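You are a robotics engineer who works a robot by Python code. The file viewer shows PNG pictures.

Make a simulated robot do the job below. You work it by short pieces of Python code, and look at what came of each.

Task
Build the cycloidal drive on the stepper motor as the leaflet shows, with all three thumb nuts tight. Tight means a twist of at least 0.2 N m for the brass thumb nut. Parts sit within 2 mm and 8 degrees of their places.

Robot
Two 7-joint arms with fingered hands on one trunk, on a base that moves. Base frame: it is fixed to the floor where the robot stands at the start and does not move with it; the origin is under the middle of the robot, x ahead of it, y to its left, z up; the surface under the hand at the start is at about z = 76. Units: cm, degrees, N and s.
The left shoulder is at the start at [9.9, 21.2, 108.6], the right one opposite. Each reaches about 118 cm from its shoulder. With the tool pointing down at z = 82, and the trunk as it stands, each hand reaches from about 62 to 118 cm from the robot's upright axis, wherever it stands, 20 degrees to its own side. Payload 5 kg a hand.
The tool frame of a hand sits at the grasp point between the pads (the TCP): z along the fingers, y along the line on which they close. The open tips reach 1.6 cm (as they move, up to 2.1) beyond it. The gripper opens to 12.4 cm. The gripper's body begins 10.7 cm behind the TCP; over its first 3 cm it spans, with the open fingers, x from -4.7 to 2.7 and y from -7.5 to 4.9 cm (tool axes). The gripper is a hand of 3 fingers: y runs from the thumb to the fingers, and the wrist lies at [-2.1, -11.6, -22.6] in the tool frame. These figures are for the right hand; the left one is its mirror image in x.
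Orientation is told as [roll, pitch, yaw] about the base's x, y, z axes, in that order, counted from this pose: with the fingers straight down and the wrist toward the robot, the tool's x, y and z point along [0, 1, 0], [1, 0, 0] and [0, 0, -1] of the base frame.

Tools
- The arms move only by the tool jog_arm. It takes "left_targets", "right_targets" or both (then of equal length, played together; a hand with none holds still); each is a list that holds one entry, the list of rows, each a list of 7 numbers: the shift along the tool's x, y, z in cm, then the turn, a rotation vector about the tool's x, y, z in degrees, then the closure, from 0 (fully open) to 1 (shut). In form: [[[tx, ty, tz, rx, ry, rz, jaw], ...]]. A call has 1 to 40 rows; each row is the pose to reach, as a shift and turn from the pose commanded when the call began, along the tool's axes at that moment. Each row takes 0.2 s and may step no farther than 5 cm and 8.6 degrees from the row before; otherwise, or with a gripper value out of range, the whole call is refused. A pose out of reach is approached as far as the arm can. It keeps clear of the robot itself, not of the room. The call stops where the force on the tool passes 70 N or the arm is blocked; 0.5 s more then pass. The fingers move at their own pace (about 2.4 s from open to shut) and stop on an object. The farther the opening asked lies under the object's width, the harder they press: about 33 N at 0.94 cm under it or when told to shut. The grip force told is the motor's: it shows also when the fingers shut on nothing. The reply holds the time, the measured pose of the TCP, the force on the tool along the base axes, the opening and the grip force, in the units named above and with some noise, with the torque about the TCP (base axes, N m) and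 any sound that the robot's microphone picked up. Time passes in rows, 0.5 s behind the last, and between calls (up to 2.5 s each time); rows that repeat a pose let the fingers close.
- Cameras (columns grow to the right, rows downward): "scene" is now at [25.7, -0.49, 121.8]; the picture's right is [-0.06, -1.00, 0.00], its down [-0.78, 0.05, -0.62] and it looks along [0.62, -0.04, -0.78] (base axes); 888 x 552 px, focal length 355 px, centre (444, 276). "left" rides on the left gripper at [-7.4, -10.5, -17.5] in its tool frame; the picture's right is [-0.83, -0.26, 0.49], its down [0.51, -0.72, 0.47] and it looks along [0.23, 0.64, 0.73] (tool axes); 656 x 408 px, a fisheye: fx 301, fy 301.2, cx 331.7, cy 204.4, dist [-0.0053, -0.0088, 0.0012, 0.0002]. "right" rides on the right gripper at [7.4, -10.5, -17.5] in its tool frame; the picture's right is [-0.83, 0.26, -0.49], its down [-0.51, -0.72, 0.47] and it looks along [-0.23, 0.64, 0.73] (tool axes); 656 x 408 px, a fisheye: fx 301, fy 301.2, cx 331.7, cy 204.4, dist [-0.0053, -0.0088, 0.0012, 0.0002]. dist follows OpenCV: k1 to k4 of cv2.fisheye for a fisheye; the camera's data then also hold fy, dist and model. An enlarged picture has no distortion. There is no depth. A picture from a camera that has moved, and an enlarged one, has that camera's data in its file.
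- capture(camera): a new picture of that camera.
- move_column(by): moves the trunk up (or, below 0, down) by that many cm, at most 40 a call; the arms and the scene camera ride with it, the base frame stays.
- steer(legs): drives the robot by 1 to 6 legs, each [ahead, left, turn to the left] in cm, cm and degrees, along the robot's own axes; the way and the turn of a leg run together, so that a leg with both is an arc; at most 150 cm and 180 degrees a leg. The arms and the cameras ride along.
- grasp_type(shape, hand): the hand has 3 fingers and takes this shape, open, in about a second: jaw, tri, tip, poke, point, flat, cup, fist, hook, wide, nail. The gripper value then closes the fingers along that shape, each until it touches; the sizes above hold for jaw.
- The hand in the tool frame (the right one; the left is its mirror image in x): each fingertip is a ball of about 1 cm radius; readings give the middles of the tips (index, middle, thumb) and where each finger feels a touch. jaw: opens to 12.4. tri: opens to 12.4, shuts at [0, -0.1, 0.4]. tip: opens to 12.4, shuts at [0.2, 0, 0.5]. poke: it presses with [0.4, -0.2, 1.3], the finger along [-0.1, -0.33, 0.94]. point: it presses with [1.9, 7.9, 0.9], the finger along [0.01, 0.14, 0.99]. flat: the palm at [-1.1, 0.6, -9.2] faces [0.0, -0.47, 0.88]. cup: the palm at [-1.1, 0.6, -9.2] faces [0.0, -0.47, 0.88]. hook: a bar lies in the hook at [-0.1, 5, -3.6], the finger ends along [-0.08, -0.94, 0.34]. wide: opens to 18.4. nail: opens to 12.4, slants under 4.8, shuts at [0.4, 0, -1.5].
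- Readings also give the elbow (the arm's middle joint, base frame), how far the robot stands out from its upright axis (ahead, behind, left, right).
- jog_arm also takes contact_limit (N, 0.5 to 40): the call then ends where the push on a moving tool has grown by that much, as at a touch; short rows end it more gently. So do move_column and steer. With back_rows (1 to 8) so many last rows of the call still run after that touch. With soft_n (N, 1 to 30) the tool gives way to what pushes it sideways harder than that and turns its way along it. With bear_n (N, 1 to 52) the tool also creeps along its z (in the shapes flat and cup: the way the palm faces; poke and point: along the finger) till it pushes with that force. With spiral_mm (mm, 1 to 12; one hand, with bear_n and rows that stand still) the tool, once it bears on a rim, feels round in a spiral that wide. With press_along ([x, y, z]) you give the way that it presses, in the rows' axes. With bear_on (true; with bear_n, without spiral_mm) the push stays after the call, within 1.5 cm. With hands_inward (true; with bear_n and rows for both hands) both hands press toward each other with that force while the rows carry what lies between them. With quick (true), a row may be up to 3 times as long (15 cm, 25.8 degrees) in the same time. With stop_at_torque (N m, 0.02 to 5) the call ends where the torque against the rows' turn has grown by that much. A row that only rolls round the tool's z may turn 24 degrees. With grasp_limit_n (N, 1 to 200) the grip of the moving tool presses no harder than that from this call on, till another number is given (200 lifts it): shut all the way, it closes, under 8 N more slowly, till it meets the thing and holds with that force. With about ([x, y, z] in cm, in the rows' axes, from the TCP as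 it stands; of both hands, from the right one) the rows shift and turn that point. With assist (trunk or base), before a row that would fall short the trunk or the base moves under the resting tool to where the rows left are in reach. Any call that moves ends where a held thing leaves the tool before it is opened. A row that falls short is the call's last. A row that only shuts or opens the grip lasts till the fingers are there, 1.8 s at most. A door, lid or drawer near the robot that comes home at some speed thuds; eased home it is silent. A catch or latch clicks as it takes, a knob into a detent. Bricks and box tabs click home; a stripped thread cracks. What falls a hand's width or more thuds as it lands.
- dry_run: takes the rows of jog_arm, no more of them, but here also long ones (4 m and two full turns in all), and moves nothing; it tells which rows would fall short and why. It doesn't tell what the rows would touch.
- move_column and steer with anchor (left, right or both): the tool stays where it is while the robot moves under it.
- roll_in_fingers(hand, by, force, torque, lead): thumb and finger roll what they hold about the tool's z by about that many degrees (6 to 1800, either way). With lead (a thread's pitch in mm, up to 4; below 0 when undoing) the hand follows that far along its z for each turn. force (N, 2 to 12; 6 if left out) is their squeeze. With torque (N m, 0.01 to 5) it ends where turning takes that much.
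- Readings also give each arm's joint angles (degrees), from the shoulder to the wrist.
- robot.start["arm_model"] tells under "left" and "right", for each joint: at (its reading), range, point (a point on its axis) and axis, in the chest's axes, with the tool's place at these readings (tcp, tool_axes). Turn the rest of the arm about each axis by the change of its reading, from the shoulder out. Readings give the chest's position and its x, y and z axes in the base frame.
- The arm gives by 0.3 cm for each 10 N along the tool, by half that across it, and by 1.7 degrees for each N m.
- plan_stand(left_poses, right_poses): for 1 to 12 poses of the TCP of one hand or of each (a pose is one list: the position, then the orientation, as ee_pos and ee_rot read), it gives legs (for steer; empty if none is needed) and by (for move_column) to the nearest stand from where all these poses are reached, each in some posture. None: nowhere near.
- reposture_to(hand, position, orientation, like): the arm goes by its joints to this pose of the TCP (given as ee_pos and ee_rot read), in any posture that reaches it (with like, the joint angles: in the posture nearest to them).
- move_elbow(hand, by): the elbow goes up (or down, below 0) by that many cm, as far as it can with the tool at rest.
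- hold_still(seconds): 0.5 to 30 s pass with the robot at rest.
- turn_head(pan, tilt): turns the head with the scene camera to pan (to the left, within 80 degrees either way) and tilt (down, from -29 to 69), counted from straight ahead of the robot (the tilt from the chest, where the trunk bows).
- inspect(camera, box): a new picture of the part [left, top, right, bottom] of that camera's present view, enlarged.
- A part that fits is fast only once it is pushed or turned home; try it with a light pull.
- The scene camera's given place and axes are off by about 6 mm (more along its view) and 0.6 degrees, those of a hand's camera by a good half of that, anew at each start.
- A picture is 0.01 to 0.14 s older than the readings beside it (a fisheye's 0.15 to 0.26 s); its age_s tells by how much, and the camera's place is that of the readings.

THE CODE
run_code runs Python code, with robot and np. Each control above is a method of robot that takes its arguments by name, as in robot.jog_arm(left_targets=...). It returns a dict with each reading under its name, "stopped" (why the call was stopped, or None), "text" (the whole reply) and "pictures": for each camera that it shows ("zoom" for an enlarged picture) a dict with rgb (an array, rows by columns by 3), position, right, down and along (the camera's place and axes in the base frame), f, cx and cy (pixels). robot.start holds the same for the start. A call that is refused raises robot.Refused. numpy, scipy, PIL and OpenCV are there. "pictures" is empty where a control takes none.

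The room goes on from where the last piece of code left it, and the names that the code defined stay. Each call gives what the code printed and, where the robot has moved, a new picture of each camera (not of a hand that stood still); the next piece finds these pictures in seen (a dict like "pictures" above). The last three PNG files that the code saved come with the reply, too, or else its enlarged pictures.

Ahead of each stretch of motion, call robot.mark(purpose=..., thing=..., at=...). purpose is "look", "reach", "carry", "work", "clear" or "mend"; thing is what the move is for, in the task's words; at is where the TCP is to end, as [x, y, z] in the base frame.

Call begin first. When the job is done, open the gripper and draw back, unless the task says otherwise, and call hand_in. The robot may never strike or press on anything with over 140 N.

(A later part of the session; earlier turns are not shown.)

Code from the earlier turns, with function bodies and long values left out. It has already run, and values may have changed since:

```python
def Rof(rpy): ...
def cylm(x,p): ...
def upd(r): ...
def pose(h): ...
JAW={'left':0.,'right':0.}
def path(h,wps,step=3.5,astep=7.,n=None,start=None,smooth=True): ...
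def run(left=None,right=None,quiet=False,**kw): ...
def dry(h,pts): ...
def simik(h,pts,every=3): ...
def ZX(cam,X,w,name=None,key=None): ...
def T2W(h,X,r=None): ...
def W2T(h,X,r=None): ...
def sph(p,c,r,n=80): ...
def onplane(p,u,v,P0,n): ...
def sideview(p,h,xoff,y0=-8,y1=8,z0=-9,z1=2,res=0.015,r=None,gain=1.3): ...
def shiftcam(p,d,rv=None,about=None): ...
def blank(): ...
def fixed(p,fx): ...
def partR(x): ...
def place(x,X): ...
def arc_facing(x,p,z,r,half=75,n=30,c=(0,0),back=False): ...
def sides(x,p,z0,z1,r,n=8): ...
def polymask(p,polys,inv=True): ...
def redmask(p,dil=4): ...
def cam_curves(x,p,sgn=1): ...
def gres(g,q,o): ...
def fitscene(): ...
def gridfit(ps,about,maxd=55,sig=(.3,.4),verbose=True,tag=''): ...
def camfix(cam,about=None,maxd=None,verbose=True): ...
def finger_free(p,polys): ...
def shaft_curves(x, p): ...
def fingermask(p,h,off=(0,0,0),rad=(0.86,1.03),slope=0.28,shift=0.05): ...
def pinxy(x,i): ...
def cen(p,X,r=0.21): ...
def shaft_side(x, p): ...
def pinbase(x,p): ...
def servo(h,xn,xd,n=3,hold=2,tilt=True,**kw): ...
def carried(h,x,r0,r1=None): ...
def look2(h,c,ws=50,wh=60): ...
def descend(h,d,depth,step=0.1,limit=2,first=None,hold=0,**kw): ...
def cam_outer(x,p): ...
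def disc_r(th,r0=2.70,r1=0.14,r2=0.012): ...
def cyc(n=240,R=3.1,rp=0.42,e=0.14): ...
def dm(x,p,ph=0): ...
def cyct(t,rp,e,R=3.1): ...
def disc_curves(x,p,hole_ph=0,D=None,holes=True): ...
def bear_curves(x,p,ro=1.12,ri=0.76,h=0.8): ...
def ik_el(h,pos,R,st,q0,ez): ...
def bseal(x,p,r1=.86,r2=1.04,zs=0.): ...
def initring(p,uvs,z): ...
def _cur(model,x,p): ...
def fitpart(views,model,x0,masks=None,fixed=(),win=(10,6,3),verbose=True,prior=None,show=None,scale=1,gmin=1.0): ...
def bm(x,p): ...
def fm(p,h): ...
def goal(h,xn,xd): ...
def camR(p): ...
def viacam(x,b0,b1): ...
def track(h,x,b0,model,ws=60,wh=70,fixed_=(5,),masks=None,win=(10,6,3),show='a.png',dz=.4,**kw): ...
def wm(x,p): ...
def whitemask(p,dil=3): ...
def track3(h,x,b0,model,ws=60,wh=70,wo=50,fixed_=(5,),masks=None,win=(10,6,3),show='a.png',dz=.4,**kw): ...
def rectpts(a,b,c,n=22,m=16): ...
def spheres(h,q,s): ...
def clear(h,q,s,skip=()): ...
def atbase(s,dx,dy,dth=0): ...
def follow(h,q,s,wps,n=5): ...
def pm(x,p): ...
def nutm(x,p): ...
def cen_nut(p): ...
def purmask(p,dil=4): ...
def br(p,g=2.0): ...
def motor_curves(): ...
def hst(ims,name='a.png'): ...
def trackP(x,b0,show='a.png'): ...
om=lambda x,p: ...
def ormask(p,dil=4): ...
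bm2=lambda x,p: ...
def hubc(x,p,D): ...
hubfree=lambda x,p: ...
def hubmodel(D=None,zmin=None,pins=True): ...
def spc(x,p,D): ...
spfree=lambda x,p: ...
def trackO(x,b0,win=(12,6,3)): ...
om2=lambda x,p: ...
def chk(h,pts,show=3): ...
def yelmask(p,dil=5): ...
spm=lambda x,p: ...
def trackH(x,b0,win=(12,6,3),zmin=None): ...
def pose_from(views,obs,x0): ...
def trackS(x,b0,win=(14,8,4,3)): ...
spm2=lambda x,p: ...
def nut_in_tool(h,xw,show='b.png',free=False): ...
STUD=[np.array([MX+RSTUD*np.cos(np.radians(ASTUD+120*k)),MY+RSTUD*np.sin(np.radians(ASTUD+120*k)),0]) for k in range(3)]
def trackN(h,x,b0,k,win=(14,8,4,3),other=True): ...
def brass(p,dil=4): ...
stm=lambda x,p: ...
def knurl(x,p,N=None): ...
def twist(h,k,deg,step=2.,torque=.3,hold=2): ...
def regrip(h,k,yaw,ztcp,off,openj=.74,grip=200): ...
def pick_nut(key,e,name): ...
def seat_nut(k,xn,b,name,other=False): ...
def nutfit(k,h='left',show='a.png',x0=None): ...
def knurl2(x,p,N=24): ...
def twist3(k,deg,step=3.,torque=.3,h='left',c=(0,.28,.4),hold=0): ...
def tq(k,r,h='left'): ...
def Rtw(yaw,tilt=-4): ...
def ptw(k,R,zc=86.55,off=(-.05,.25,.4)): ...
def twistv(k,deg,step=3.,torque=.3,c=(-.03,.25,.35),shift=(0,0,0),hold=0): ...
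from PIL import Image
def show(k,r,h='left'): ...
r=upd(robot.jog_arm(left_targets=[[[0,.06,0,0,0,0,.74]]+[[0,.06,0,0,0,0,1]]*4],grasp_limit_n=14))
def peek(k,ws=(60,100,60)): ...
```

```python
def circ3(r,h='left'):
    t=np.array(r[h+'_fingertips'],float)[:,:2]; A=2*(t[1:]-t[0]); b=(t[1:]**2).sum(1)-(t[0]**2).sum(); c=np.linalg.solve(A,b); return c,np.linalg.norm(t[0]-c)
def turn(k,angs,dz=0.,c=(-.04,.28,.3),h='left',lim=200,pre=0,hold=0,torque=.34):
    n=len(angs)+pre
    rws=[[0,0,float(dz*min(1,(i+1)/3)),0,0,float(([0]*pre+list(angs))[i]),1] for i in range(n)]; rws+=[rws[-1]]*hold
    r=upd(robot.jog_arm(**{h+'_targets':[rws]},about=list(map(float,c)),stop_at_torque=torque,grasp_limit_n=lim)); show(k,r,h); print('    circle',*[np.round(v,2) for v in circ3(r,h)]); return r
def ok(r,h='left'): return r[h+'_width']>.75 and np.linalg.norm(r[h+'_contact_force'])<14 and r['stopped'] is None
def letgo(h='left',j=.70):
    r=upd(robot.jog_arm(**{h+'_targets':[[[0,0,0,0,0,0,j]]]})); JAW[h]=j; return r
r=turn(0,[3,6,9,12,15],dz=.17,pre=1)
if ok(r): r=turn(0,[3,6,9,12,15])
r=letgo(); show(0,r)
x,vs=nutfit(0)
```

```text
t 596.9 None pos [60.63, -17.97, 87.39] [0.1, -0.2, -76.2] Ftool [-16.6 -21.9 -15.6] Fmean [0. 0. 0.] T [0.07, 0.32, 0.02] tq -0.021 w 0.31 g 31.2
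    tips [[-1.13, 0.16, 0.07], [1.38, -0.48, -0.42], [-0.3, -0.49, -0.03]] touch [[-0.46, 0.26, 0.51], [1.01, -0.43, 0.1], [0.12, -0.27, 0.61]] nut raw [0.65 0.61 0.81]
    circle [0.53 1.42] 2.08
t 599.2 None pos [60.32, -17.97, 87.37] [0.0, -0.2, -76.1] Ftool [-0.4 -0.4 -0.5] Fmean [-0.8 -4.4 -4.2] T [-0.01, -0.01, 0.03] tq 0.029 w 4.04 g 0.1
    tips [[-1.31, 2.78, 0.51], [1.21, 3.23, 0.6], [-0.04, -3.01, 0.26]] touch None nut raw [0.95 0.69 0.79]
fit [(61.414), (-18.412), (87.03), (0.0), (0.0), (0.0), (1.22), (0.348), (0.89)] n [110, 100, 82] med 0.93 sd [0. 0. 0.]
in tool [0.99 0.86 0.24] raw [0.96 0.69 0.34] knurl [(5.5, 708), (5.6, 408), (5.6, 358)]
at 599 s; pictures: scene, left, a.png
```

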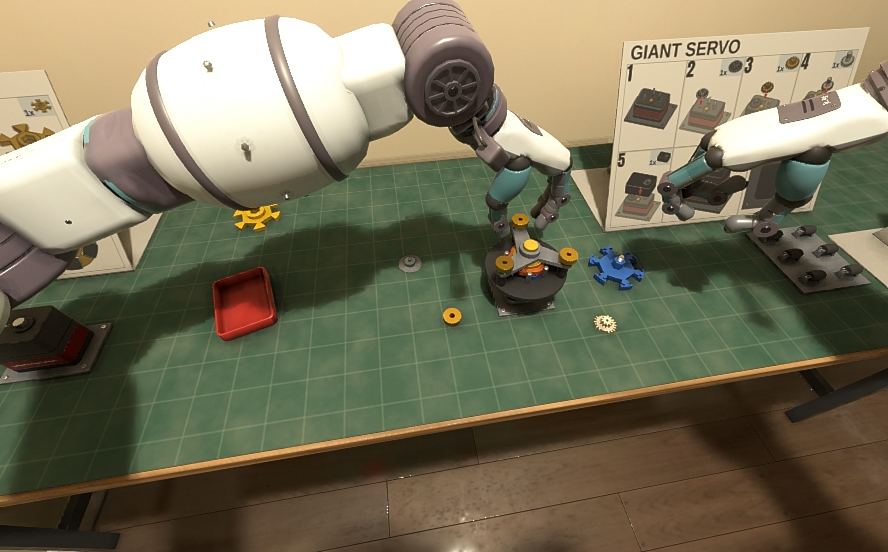

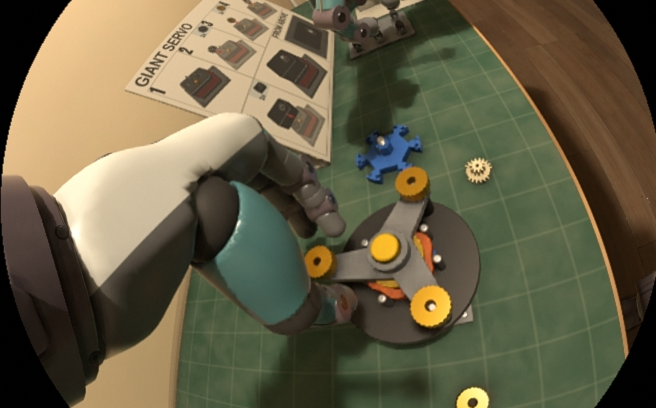

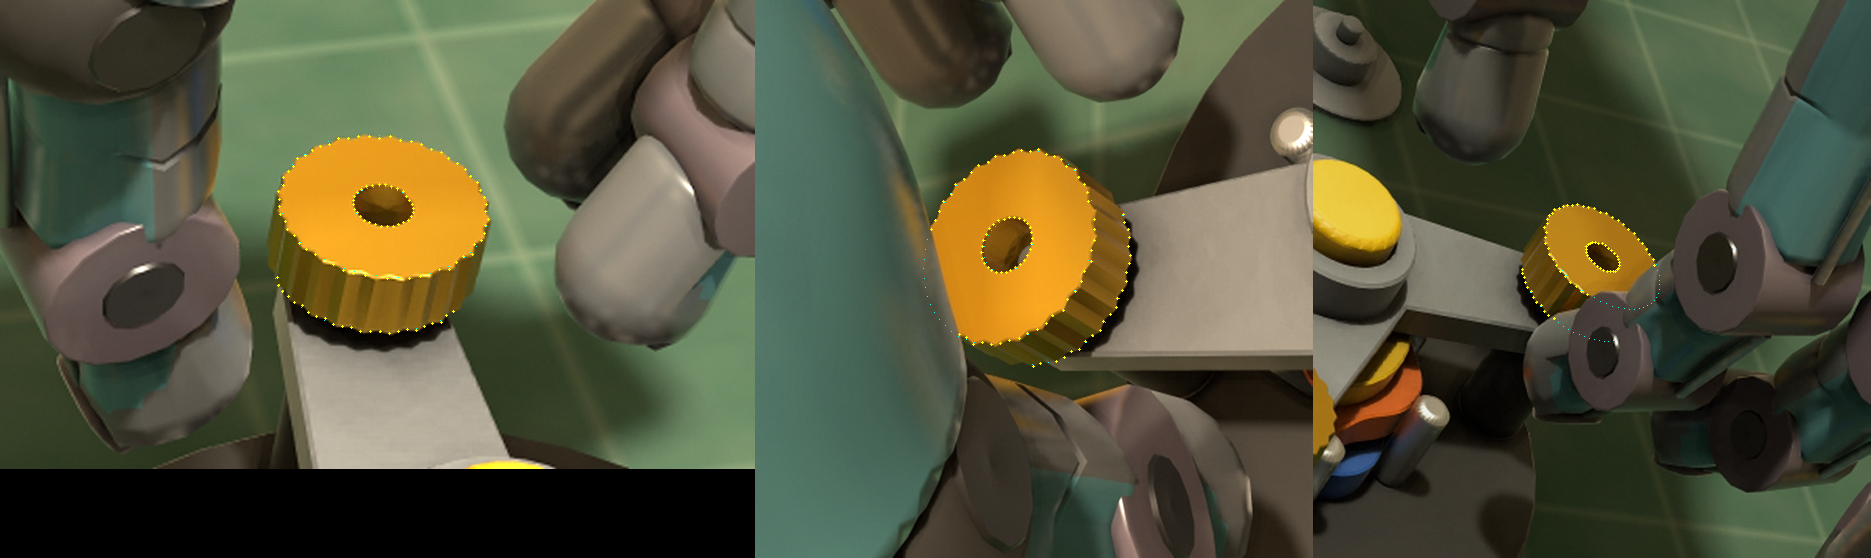

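```python
robot.mark(purpose='mend',thing='first thumb nut: grip again after the slip',at=[61.3,-18.2,87.05])
R2=Rof([0,0,-56]); tgt=STUD[0]+[0,0,87.05]-R2@np.array([0,.25,0])
p,R=pose('left'); d=tgt-p; tg=p+d*[.9,.9,1]
pts=path('left',[(tg,R2,.70)],step=.4,astep=6)
r=run(left=pts+[pts[-1]],quiet=True); show(0,r)
def squeeze(k,f,d=(0,0,0),n=3,h='left',j=1):
    r=upd(robot.jog_arm(**{h+'_targets':[[[*map(float,d),0,0,0,j]]*n]},grasp_limit_n=f)); JAW[h]=j; show(k,r,h); print('    circle',*[np.round(v,2) for v in circ3(r,h)]); return r
e=W2T('left',STUD[0]+[0,0,86.6])[:2]-[0,.25]; print('err',e.round(2))
if np.linalg.norm(e)<.25:
    for f in (4,9): r=squeeze(0,f)
    peek(0)
```

```text
t 600.9 None pos [61.98, -18.42, 86.31] [0.0, -0.2, -55.9] Ftool [ 0.8  0.6 -0.1] Fmean [0. 0. 0.] T [-0.03, -0.01, 0.01] tq 0.01 w 3.87 g 0.0
    tips [[-1.31, 2.78, 0.51], [1.13, 2.9, 0.44], [-0.04, -3.01, 0.26]] touch None nut raw [-0.47 -0.33 -0.27]
err [-0.47 -0.58]
at 601 s; pictures: scene, left
```

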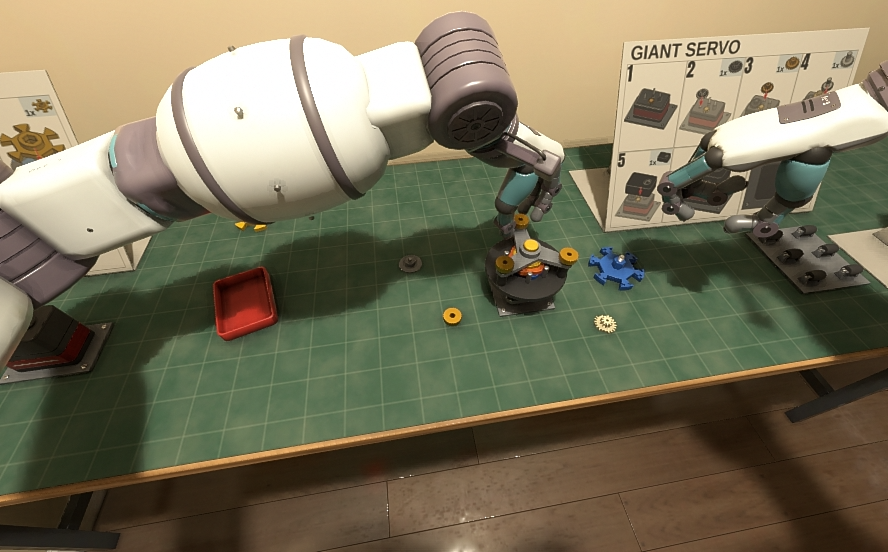

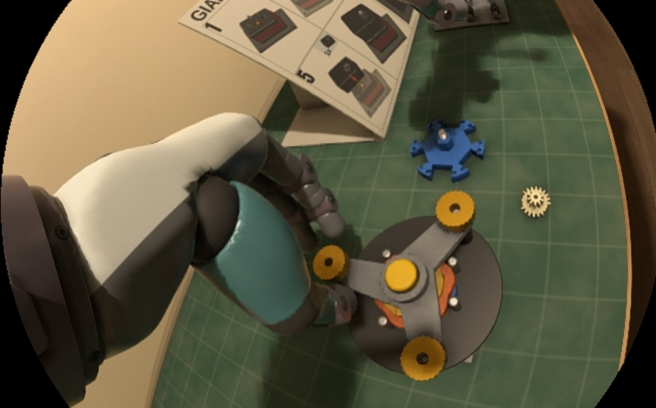

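```python
p,R=pose('left'); d=tgt-p; tg=p+d*[.85,.85,1]
pts=path('left',[(tg,R2,.70)],step=.4,astep=6)
r=run(left=pts+[pts[-1]],quiet=True); show(0,r)
e=W2T('left',STUD[0]+[0,0,86.6])[:2]-[0,.25]; print('err',e.round(2))
if np.linalg.norm(e)<.25:
    for f in (4,9): r=squeeze(0,f)
    peek(0)
```

```text
t 602.1 None pos [61.58, -18.33, 87.17] [0.0, -0.1, -55.9] Ftool [-0.8  0.2  0.1] Fmean [0. 0. 0.] T [-0.03, 0.0, 0.01] tq 0.009 w 3.87 g 0.0
    tips [[-1.31, 2.78, 0.51], [1.13, 2.9, 0.44], [-0.04, -3.01, 0.26]] touch None nut raw [-0.19 -0.03  0.59]
err [-0.19 -0.28]
at 602 s; pictures: scene, left
```

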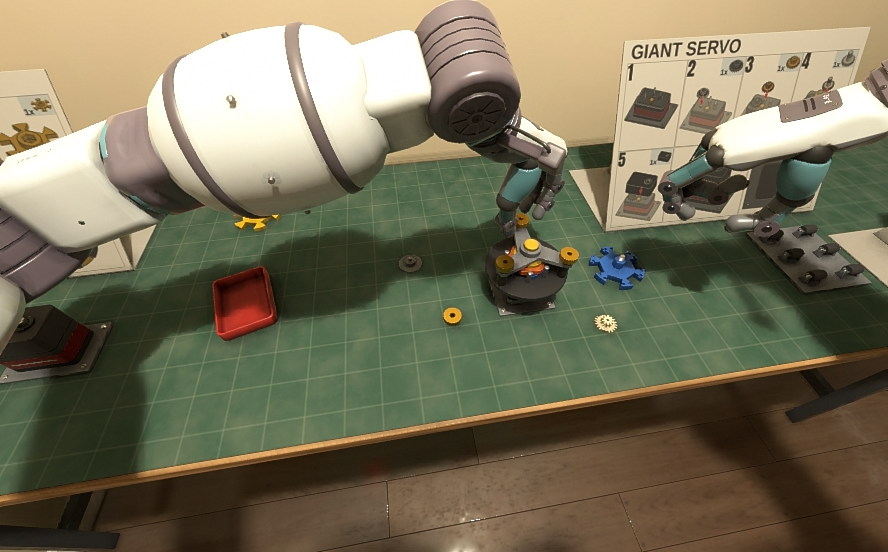

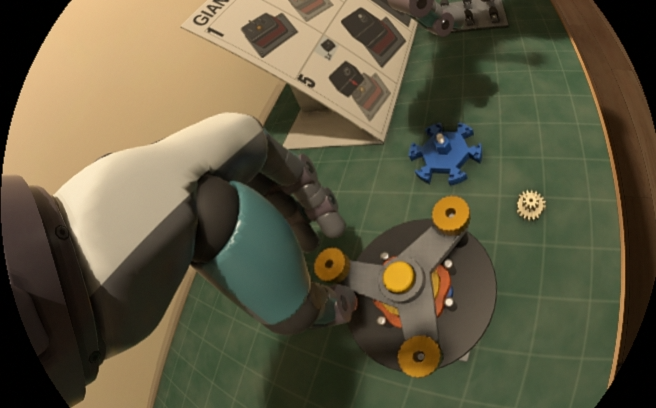

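```python
robot.mark(purpose='work',thing='first thumb nut: tighten',at=[61.3,-18.2,87.1])
r=squeeze(0,4,d=(-.15,-.2,.08),n=4)
r=squeeze(0,9)
peek(0)
```

```text
t 603.5 None pos [61.41, -18.42, 87.04] [0.0, -0.2, -55.9] Ftool [-0.9  4.1  0. ] Fmean [-0.1  1.4 -0.3] T [-0.05, -0.01, 0.0] tq 0.0 w 1.64 g 3.3
    tips [[-1.25, 1.65, 0.57], [1.28, 1.71, 0.51], [0.02, -2.08, 0.2]] touch [[-0.77, 1.03, 0.63], [0.69, 1.15, 0.48], [-0.13, -1.12, 0.33]] nut raw [ 0.   -0.01  0.46]
    circle [0.05 0.01] 2.09
t 604.3 None pos [61.4, -18.43, 87.03] [0.0, -0.2, -55.9] Ftool [-0.4  4.1 -0.5] Fmean [-0.6  3.6 -0. ] T [-0.03, 0.01, 0.03] tq 0.031 w 1.46 g 8.9
    tips [[-1.29, 1.51, 0.54], [1.33, 1.52, 0.49], [-0.07, -2.02, 0.33]] touch [[-0.84, 1.02, 0.59], [0.87, 1.04, 0.5], [-0.12, -1.22, 0.27]] nut raw [ 0.02 -0.01  0.45]
    circle [ 0.03 -0.01] 2.01
at 604 s; pictures: scene, left, a.png
```

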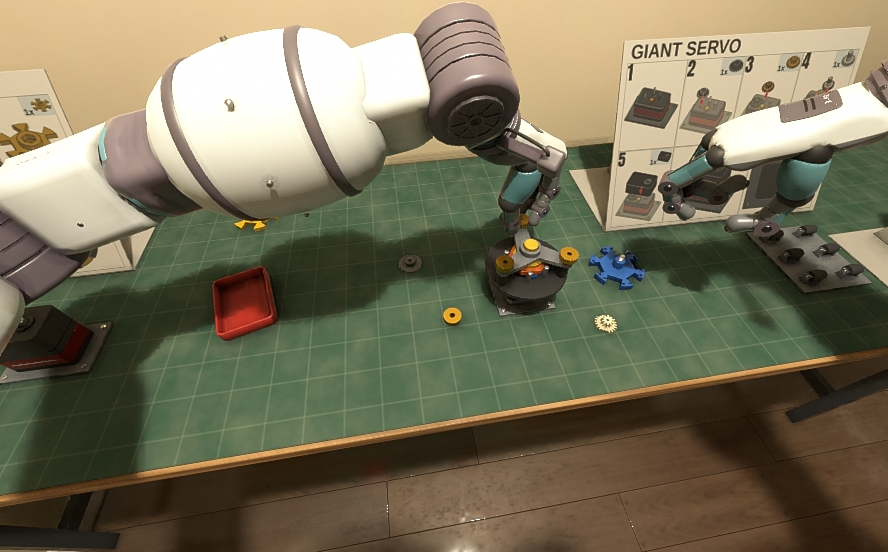

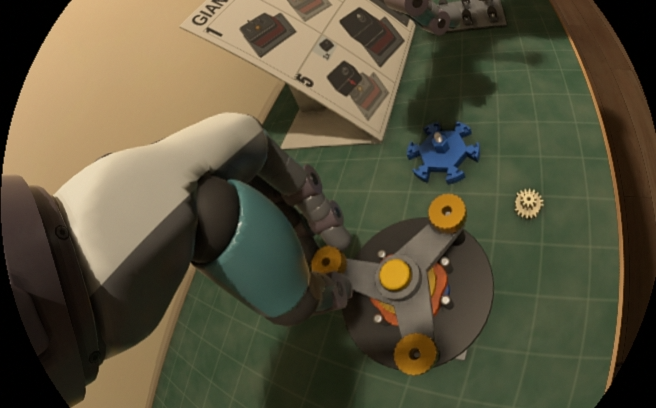

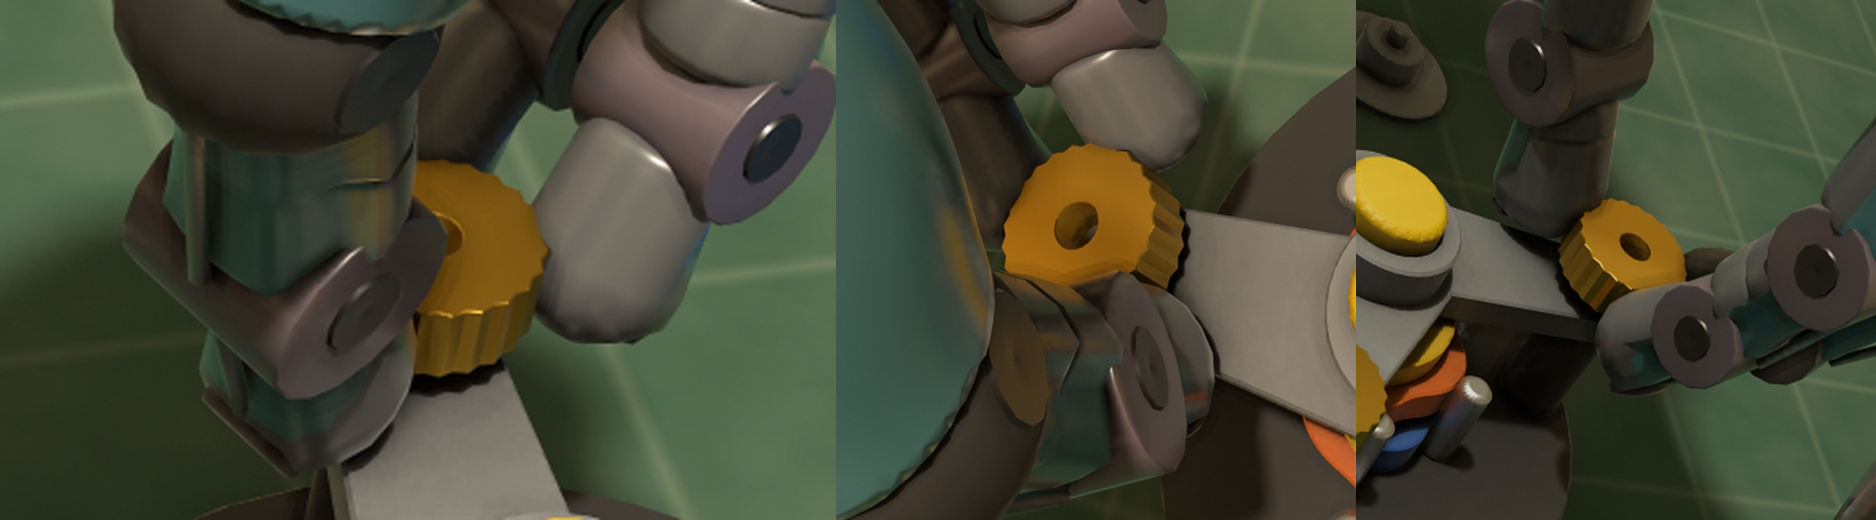

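```python
def phases(k,h='left'):
    c=STUD[k]+[0,0,86.6]; fs=camfix('scene',verbose=False); fx=camfix('right',verbose=False); fl=camfix('left',verbose=False)
    vs=[fixed(ZX('scene',c,60),fs),fixed(ZX('left',c,90),fl),fixed(ZX('right',c,60),fx)]
    x=np.r_[STUD[k]+[0,0,87.025],0,0,0,1.22,.348,.89]
    o=[knurl2(x,v) for v in vs]; print('    knurl',o); return o
phases(0)
r=turn(0,[3,6,9],c=(.02,0,.4),lim=9); phases(0)
if ok(r) and circ3(r)[1]>1.75:
    r=turn(0,[3,6,9],c=(.02,0,.4),lim=13); phases(0)
peek(0)
```

```text
knurl [(5.9, 163), (5.7, 402), (5.7, 328)]
t 605.4 None pos [61.43, -18.41, 87.06] [-0.2, 0.1, -64.7] Ftool [ 0.9  2.8 -0.2] Fmean [0. 0. 0.] T [-0.05, 0.0, 0.07] tq 0.069 w 1.38 g 9.0
    tips [[-1.29, 1.51, 0.54], [1.33, 1.52, 0.49], [-0.11, -1.97, 0.35]] touch [[-0.86, 1.05, 0.65], [0.8, 1.09, 0.56], [-0.08, -1.04, 0.31]] nut raw [-0.02 -0.01  0.48]
    circle [0.03 0.02] 1.99
    knurl [(5.2, 234), (5.0, 303), (5.5, 307)]
t 606.4 None pos [61.43, -18.42, 87.05] [-0.1, 0.1, -73.8] Ftool [-0.   0.8  2.6] Fmean [0. 0. 0.] T [-0.03, 0.0, 0.13] tq 0.13 w 1.46 g 12.9
    tips [[-1.29, 1.51, 0.54], [1.24, 1.5, 0.5], [-0.13, -2.01, 0.31]] touch [[-0.89, 0.97, 0.58], [0.8, 1.13, 0.56], [-0.09, -1.06, 0.28]] nut raw [-0.02 -0.01  0.47]
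    circle [-0.03 -0.03] 1.99
    knurl [(-1.9, 273), (-1.4, 254), (-1.7, 259)]
at 606 s; pictures: scene, left, a.png
```

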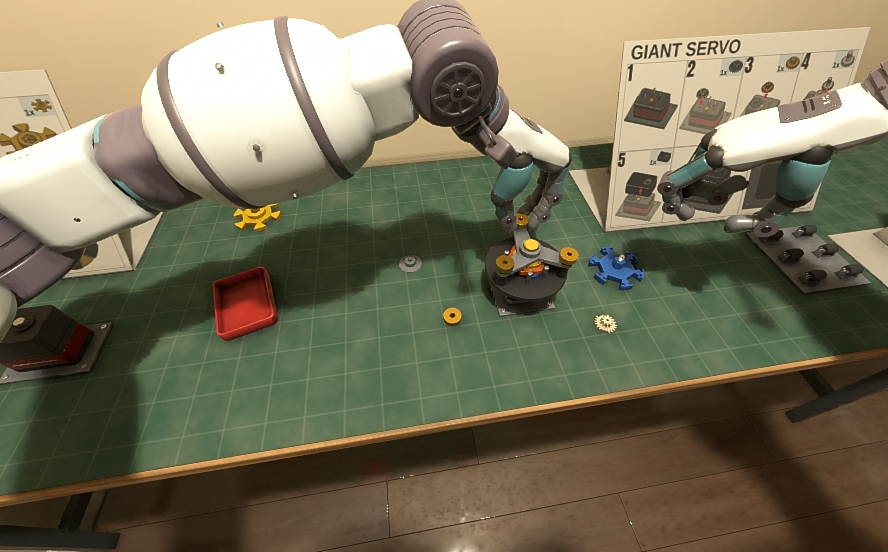

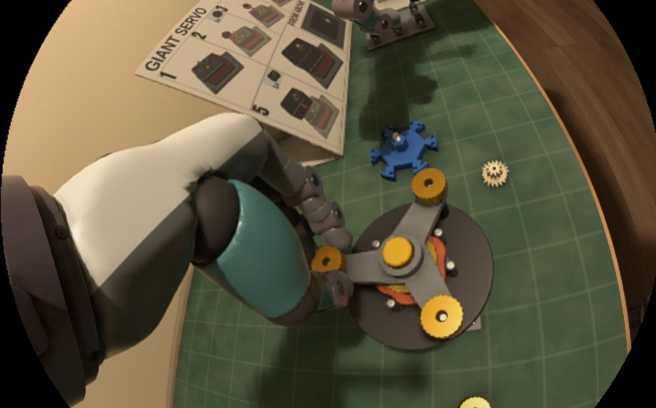

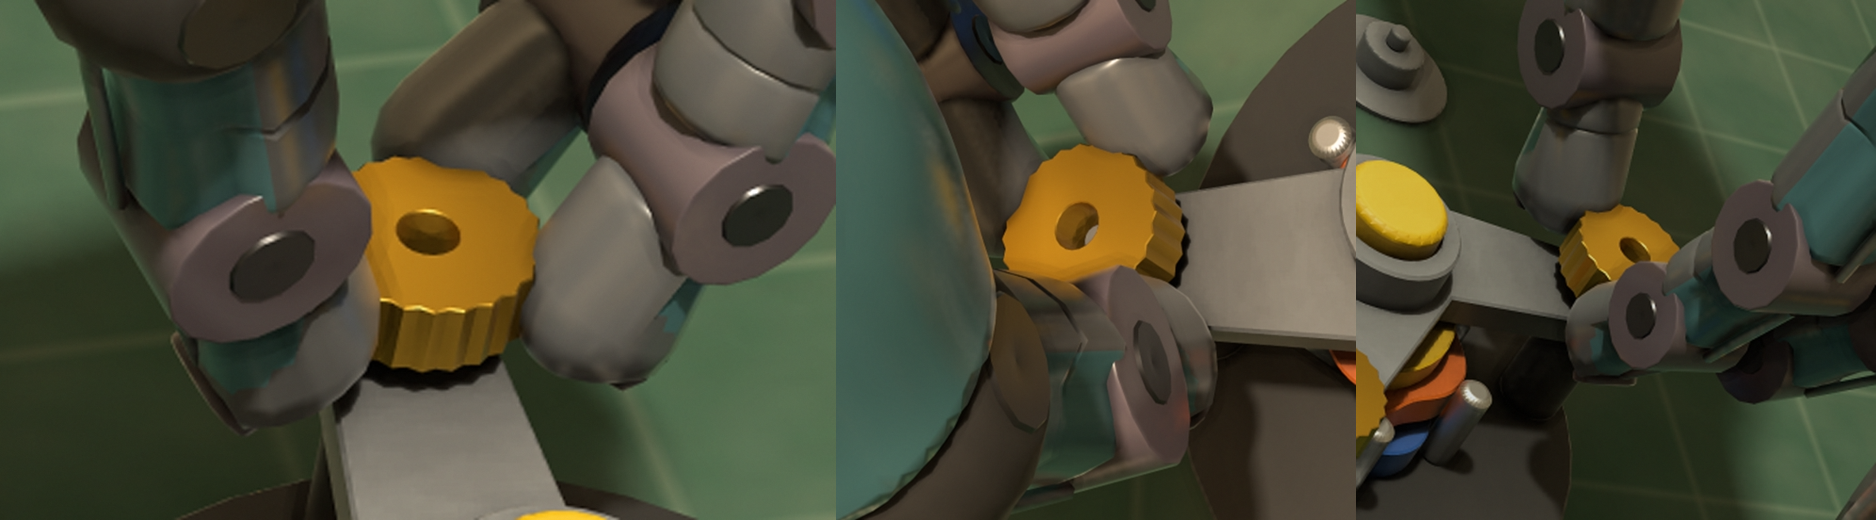

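```python
r=turn(0,[2.3,4.7,7],c=(-.02,0,.4),lim=17); phases(0)
if ok(r) and circ3(r)[1]>1.8:
    r=turn(0,[2.3,4.7,7],c=(-.02,0,.4),lim=21); phases(0)
peek(0)
```

```text
t 607.2 None pos [61.41, -18.46, 87.04] [0.0, -0.2, -80.5] Ftool [2.1 2.5 0.7] Fmean [0. 0. 0.] T [-0.08, -0.03, 0.11] tq 0.111 w 1.42 g 16.8
    tips [[-1.24, 1.44, 0.59], [1.24, 1.5, 0.5], [-0.13, -2.01, 0.31]] touch [[-0.82, 0.92, 0.57], [0.81, 1.06, 0.52], [-0.03, -1.24, 0.23]] nut raw [ 0.01 -0.05  0.46]
    circle [ 0.04 -0.05] 1.96
    knurl [(7.1, 352), (-7.4, 276), (-7.5, 149)]
t 608.1 None pos [61.42, -18.44, 87.01] [0.0, 0.0, -87.9] Ftool [ 2.8  1.4 -0.6] Fmean [0. 0. 0.] T [-0.04, 0.03, 0.13] tq 0.131 w 1.42 g 21.2
    tips [[-1.4, 1.45, 0.56], [1.28, 1.58, 0.42], [0.06, -1.91, 0.27]] touch [[-0.9, 0.91, 0.53], [0.83, 0.97, 0.41], [0.04, -1.18, 0.25]] nut raw [-0.01 -0.03  0.43]
    circle [0.01 0.07] 1.98
    knurl [(-2.5, 429), (-0.9, 200), (-2.1, 50)]
at 608 s; pictures: scene, left, a.png
```

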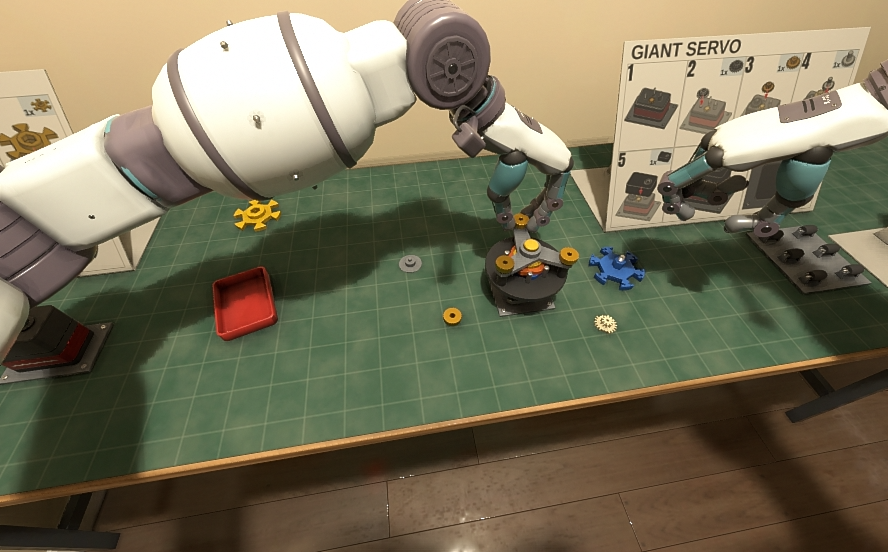

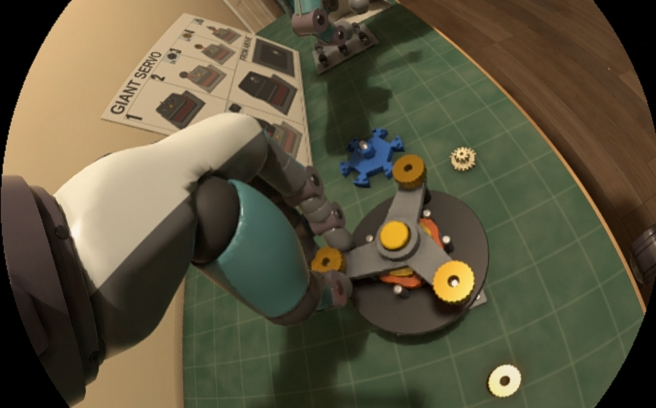

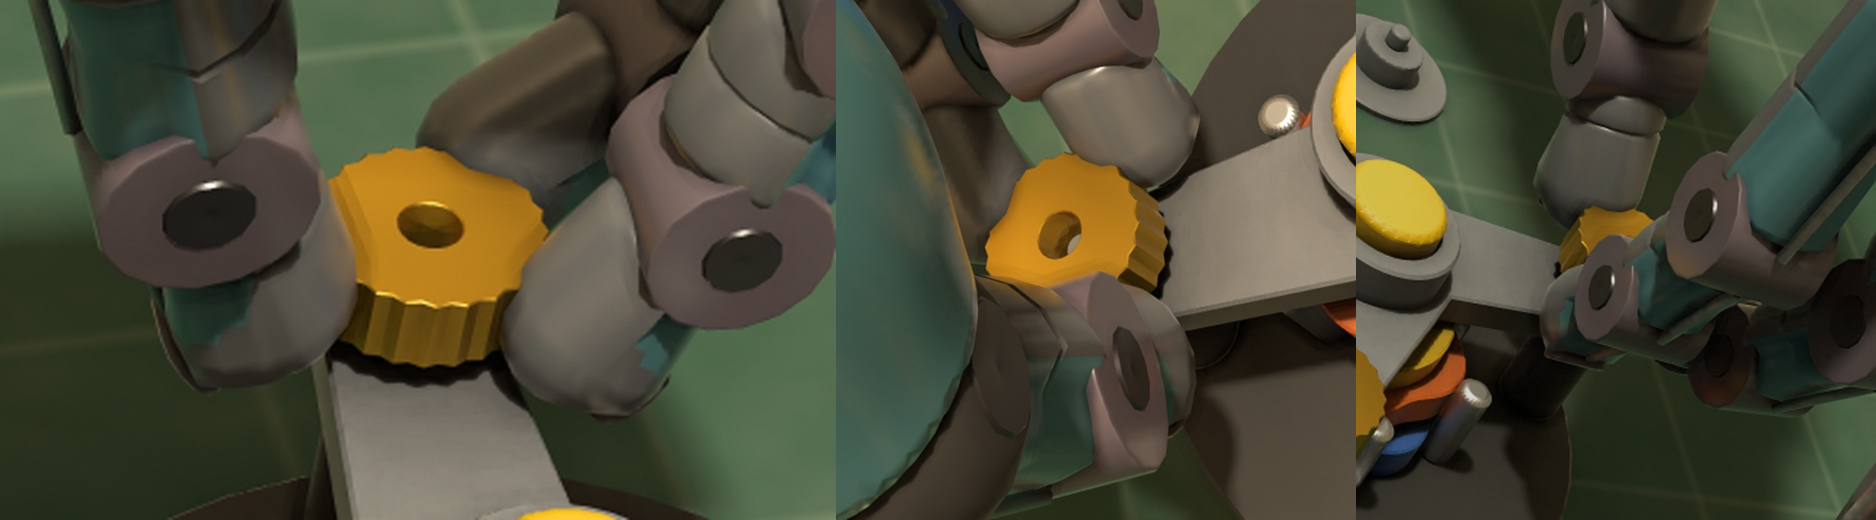

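```python
def back(k,deg,c=(0,0,.4),h='left',j=.77,dz=0.,d=(0,0)):
    n=int(np.ceil(deg/11))
    rws=[[0,0,0,0,0,0,j]]*2+[[d[0]*(i+1)/n,d[1]*(i+1)/n,dz*(i+1)/n,0,0,-deg*(i+1)/n,j] for i in range(n)]
    rws=[list(map(float,w)) for w in rws]
    r=upd(robot.jog_arm(**{h+'_targets':[rws]},about=list(map(float,c)))); JAW[h]=j; show(k,r,h); return r
r=back(0,38); phases(0)
r=squeeze(0,7,n=4)
peek(0)
```

```text
t 610.9 None pos [61.28, -18.31, 87.03] [-0.1, 0.0, -50.0] Ftool [-0.7  0.6  0.1] Fmean [0. 0. 0.] T [-0.02, 0.0, 0.02] tq 0.021 w 3.02 g 0.0
    tips [[-1.28, 2.39, 0.45], [1.17, 2.45, 0.6], [0.01, -2.49, 0.26]] touch None nut raw [0.03 0.16 0.45]
    knurl [(-1.8, 224), (-2.2, 663), (-1.9, 445)]
t 612.7 None pos [61.28, -18.33, 87.02] [-0.1, 0.0, -50.0] Ftool [ 0.4 -0.   0.2] Fmean [-0.1  0.8  0.1] T [0.02, 0.01, 0.0] tq -0.001 w 1.86 g 4.4
    tips [[-1.16, 1.79, 0.52], [1.25, 1.74, 0.54], [0.03, -2.0, 0.36]] touch [[-0.79, 1.11, 0.46], [0.79, 1.14, 0.54], [0.0, -1.0, 0.29]] nut raw [0.05 0.15 0.44]
    circle [0.01 0.08] 2.08
at 613 s; pictures: scene, left, a.png
```

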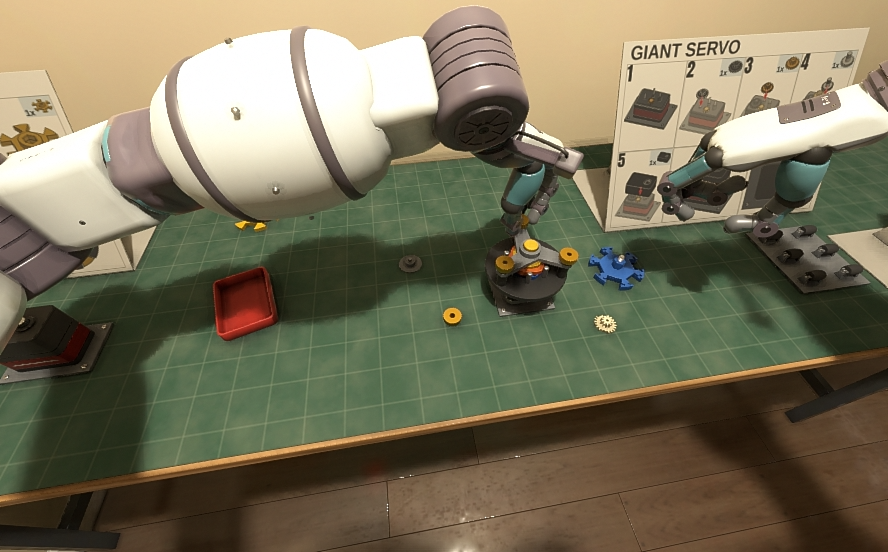

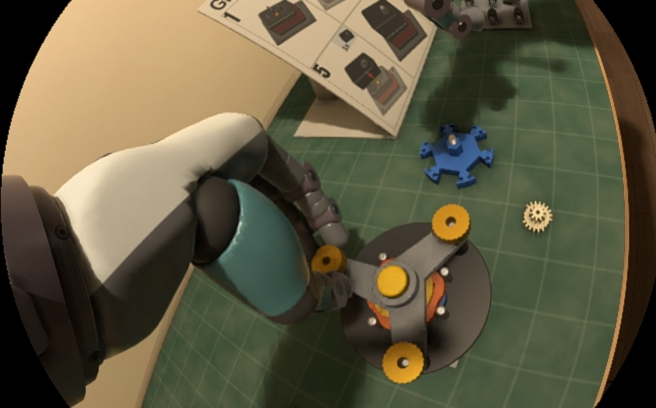

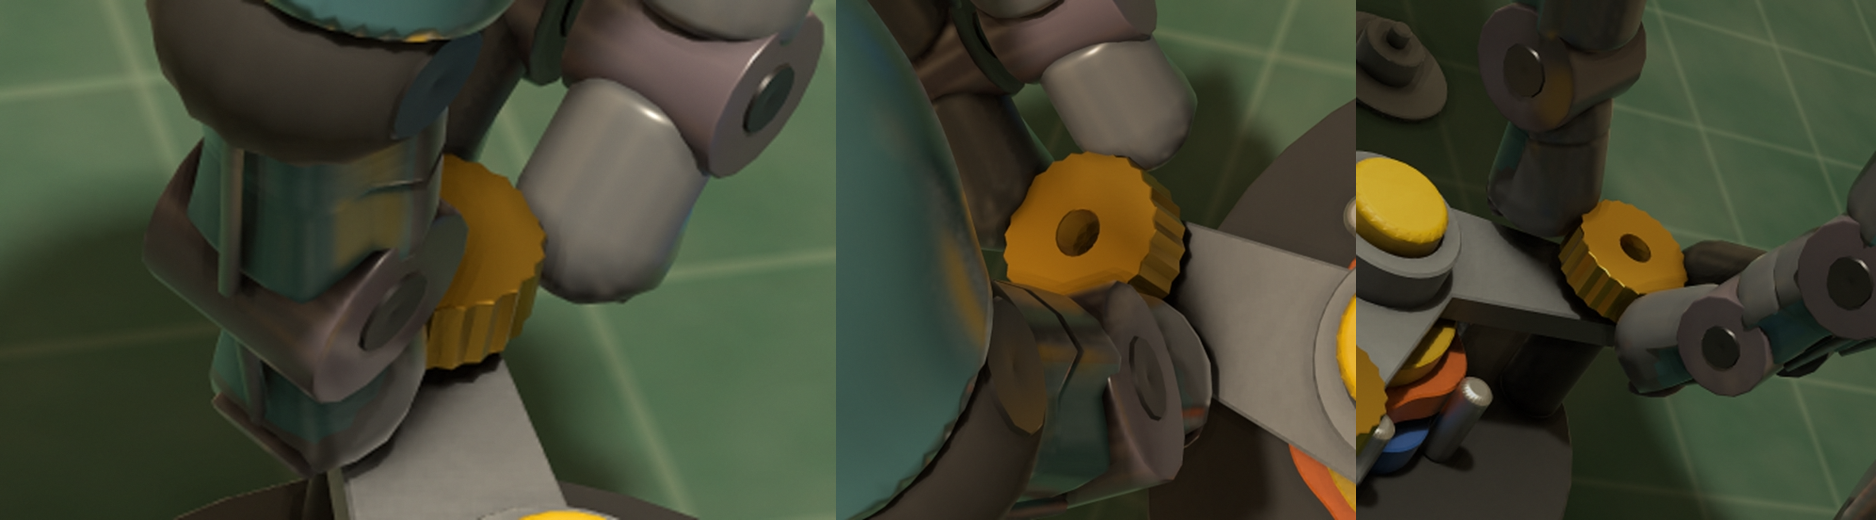

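```python
def good(r): return ok(r) and circ3(r)[1]>1.8
cc=(.02,.08,.4)
r=turn(0,[2,5,8,12],c=cc,lim=16,pre=1); phases(0)
if good(r): r=turn(0,[3,6,9,12],c=cc,lim=21); phases(0)
if good(r): r=turn(0,[3,6,9,12],c=cc,lim=22); phases(0)
peek(0)
```

```text
t 614.2 None pos [61.39, -18.27, 87.11] [0.1, -0.2, -62.0] Ftool [2.9 2.  0.9] Fmean [0. 0. 0.] T [0.0, -0.05, 0.13] tq 0.125 w 1.63 g 16.1
    tips [[-1.35, 1.67, 0.51], [1.33, 1.7, 0.48], [-0.03, -1.76, 0.41]] touch [[-0.8, 1.17, 0.51], [0.82, 1.19, 0.49], [-0.11, -0.95, 0.29]] nut raw [-0.05  0.13  0.53]
    circle [0.01 0.22] 1.98
    knurl [(-2.0, 77), (-2.5, 221), (-2.2, 271)]
t 615.4 None pos [61.5, -18.22, 86.93] [0.2, 0.0, -73.5] Ftool [ 3.7  1.8 -0.4] Fmean [0. 0. 0.] T [0.01, -0.03, 0.16] tq 0.151 w 1.58 g 21.6
    tips [[-1.35, 1.67, 0.51], [1.29, 1.69, 0.45], [-0.22, -1.7, 0.24]] touch [[-0.9, 1.19, 0.54], [0.81, 1.12, 0.5], [-0.14, -1.05, 0.29]] nut raw [-0.14  0.16  0.35]
    circle [-0.02  0.24] 1.95
    knurl [(-6.9, 184), (-6.6, 216), (-7.1, 244)]
t 616.5 None pos [61.57, -18.14, 86.93] [0.1, -0.2, -85.3] Ftool [ 4.1  0.9 -1. ] Fmean [0. 0. 0.] T [-0.04, -0.03, 0.26] tq 0.248 w 1.65 g 22.4
    tips [[-1.34, 1.87, 0.48], [1.29, 1.48, 0.41], [-0.22, -1.7, 0.24]] touch [[-0.99, 1.19, 0.48], [0.78, 1.24, 0.35], [-0.06, -0.93, 0.27]] nut raw [-0.18  0.26  0.35]
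    circle [-0.24  0.26] 1.96
    knurl [(-1.5, 362), (-0.5, 232), (-1.3, 168)]
at 617 s; pictures: scene, left, a.png
```

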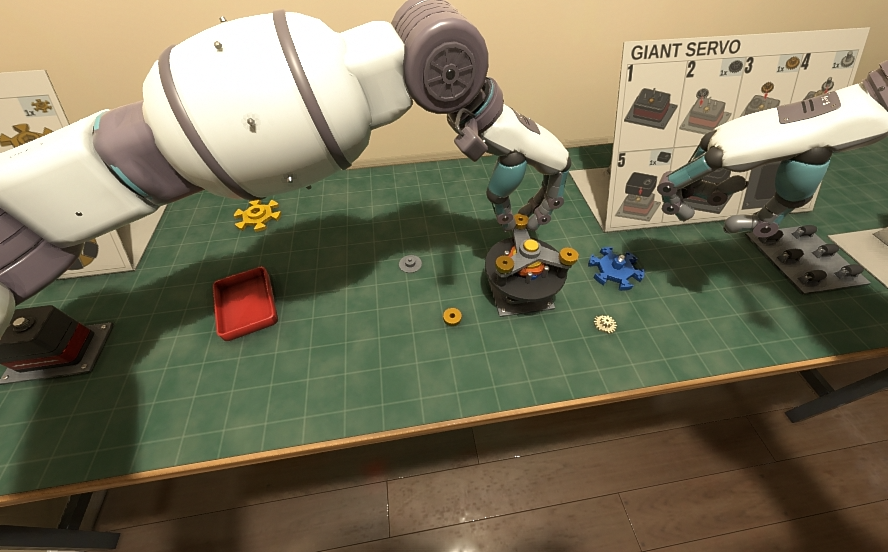

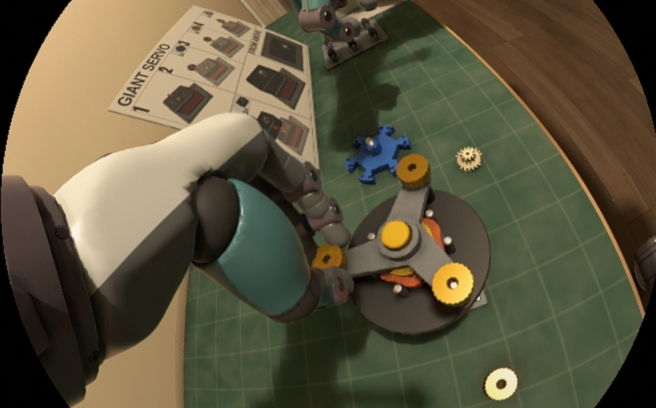

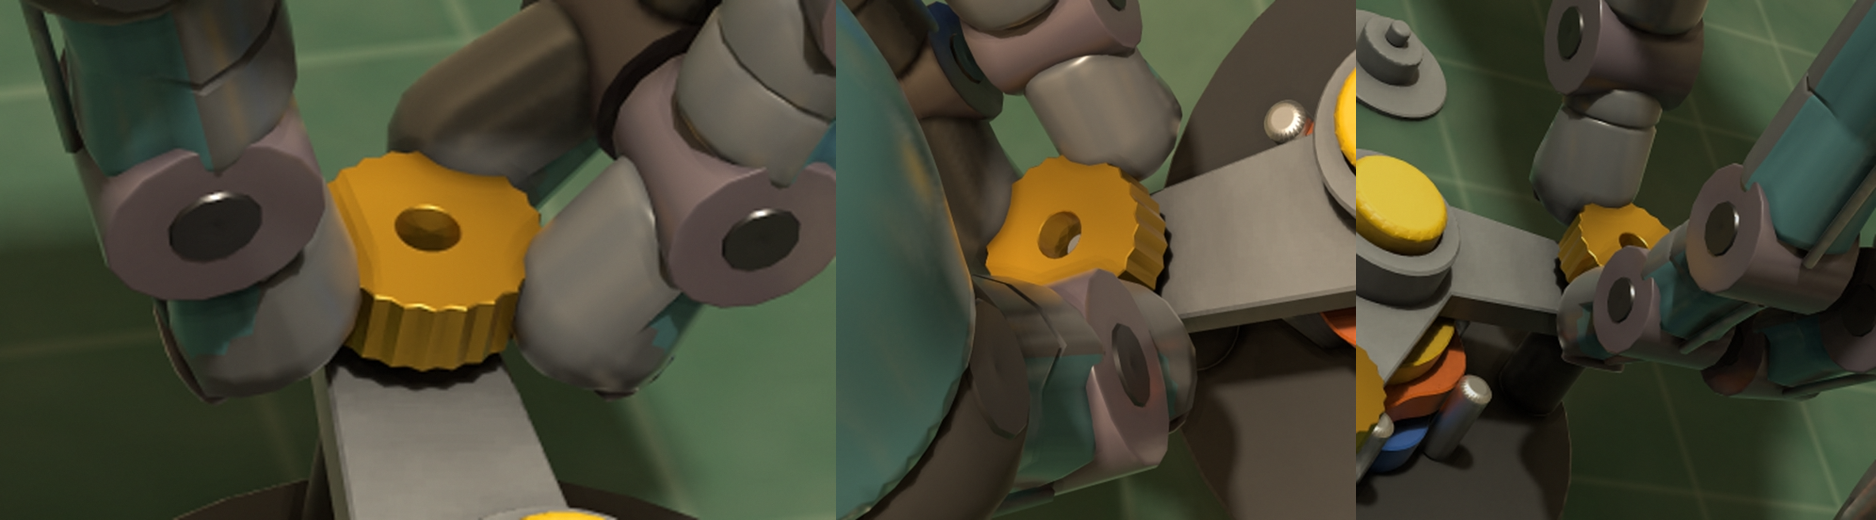

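```python
r=back(0,30,c=(-.15,.2,.4),dz=-.1,d=(-.08,.03)); phases(0)
r=squeeze(0,7,n=4)
cc=(*circ3(r)[0],.4)
r=turn(0,[1.5,3,5],c=cc,lim=18,pre=1); phases(0)
if good(r): r=turn(0,[2,4,6,8],c=cc,lim=24); phases(0)
if good(r): r=turn(0,[2,4,6,8],c=cc,lim=24); phases(0)
peek(0)
```

```text
t 619.2 None pos [61.13, -18.32, 87.08] [0.1, -0.1, -55.8] Ftool [-0.4  0.8 -0.6] Fmean [0. 0. 0.] T [-0.01, -0.01, 0.0] tq 0.002 w 3.12 g 0.0
    tips [[-1.23, 2.36, 0.42], [1.13, 2.4, 0.35], [0.04, -2.56, 0.32]] touch None nut raw [0.18 0.23 0.5 ]
    knurl [(-0.7, 347), (-1.0, 617), (-0.7, 481)]
t 621.1 None pos [61.15, -18.3, 87.1] [0.3, 0.0, -56.0] Ftool [-0.4  2.  -0.2] Fmean [-0.6  1.   0.2] T [-0.05, -0.01, 0.02] tq 0.024 w 1.89 g 5.0
    tips [[-1.25, 1.77, 0.52], [1.15, 2.1, 0.42], [0.04, -1.81, 0.4]] touch [[-0.85, 1.08, 0.51], [1.0, 1.25, 0.39], [-0.01, -0.9, 0.26]] nut raw [0.15 0.24 0.52]
    circle [0.18 0.26] 2.08
t 622.3 None pos [61.13, -18.16, 86.99] [-0.1, 0.0, -60.9] Ftool [-3.1  2.2  0.2] Fmean [0. 0. 0.] T [-0.08, -0.02, 0.02] tq 0.034 w 1.8 g 17.8
    tips [[-1.28, 1.66, 0.51], [1.29, 1.94, 0.38], [-0.03, -1.62, 0.28]] touch [[-0.82, 1.19, 0.5], [0.9, 1.3, 0.4], [-0.04, -0.84, 0.26]] nut raw [0.12 0.36 0.41]
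    circle [0.16 0.33] 1.96
    knurl [(-0.4, 154), (-1.2, 284), (-1.2, 318)]
t 623.4 None pos [61.16, -18.13, 86.98] [0.0, -0.2, -68.9] Ftool [-1.9  1.2 -0.8] Fmean [0. 0. 0.] T [-0.1, -0.01, 0.08] tq 0.088 w 1.71 g 24.0
    tips [[-1.19, 1.58, 0.4], [1.29, 1.94, 0.38], [-0.34, -1.59, 0.18]] touch [[-0.68, 1.22, 0.47], [0.89, 1.38, 0.4], [-0.1, -0.76, 0.15]] nut raw [0.13 0.35 0.4 ]
    circle [0.27 0.27] 1.96
    knurl [(-1.6, 126), (-2.0, 185), (-1.1, 237)]
t 624.7 None pos [61.1, -18.07, 87.11] [-0.1, 0.0, -76.7] Ftool [-0.5  1.   0.1] Fmean [0. 0. 0.] T [-0.07, 0.01, 0.23] tq 0.234 w 1.65 g 23.7
    tips [[-1.19, 1.58, 0.4], [1.29, 1.94, 0.38], [-0.41, -1.49, 0.29]] touch [[-0.78, 1.07, 0.44], [0.84, 1.43, 0.38], [-0.11, -0.83, 0.29]] nut raw [0.22 0.4  0.53]
    circle [0.26 0.31] 1.92
    knurl [(-1.5, 204), (-1.1, 221), (-1.8, 204)]
at 625 s; pictures: scene, left, a.png
```

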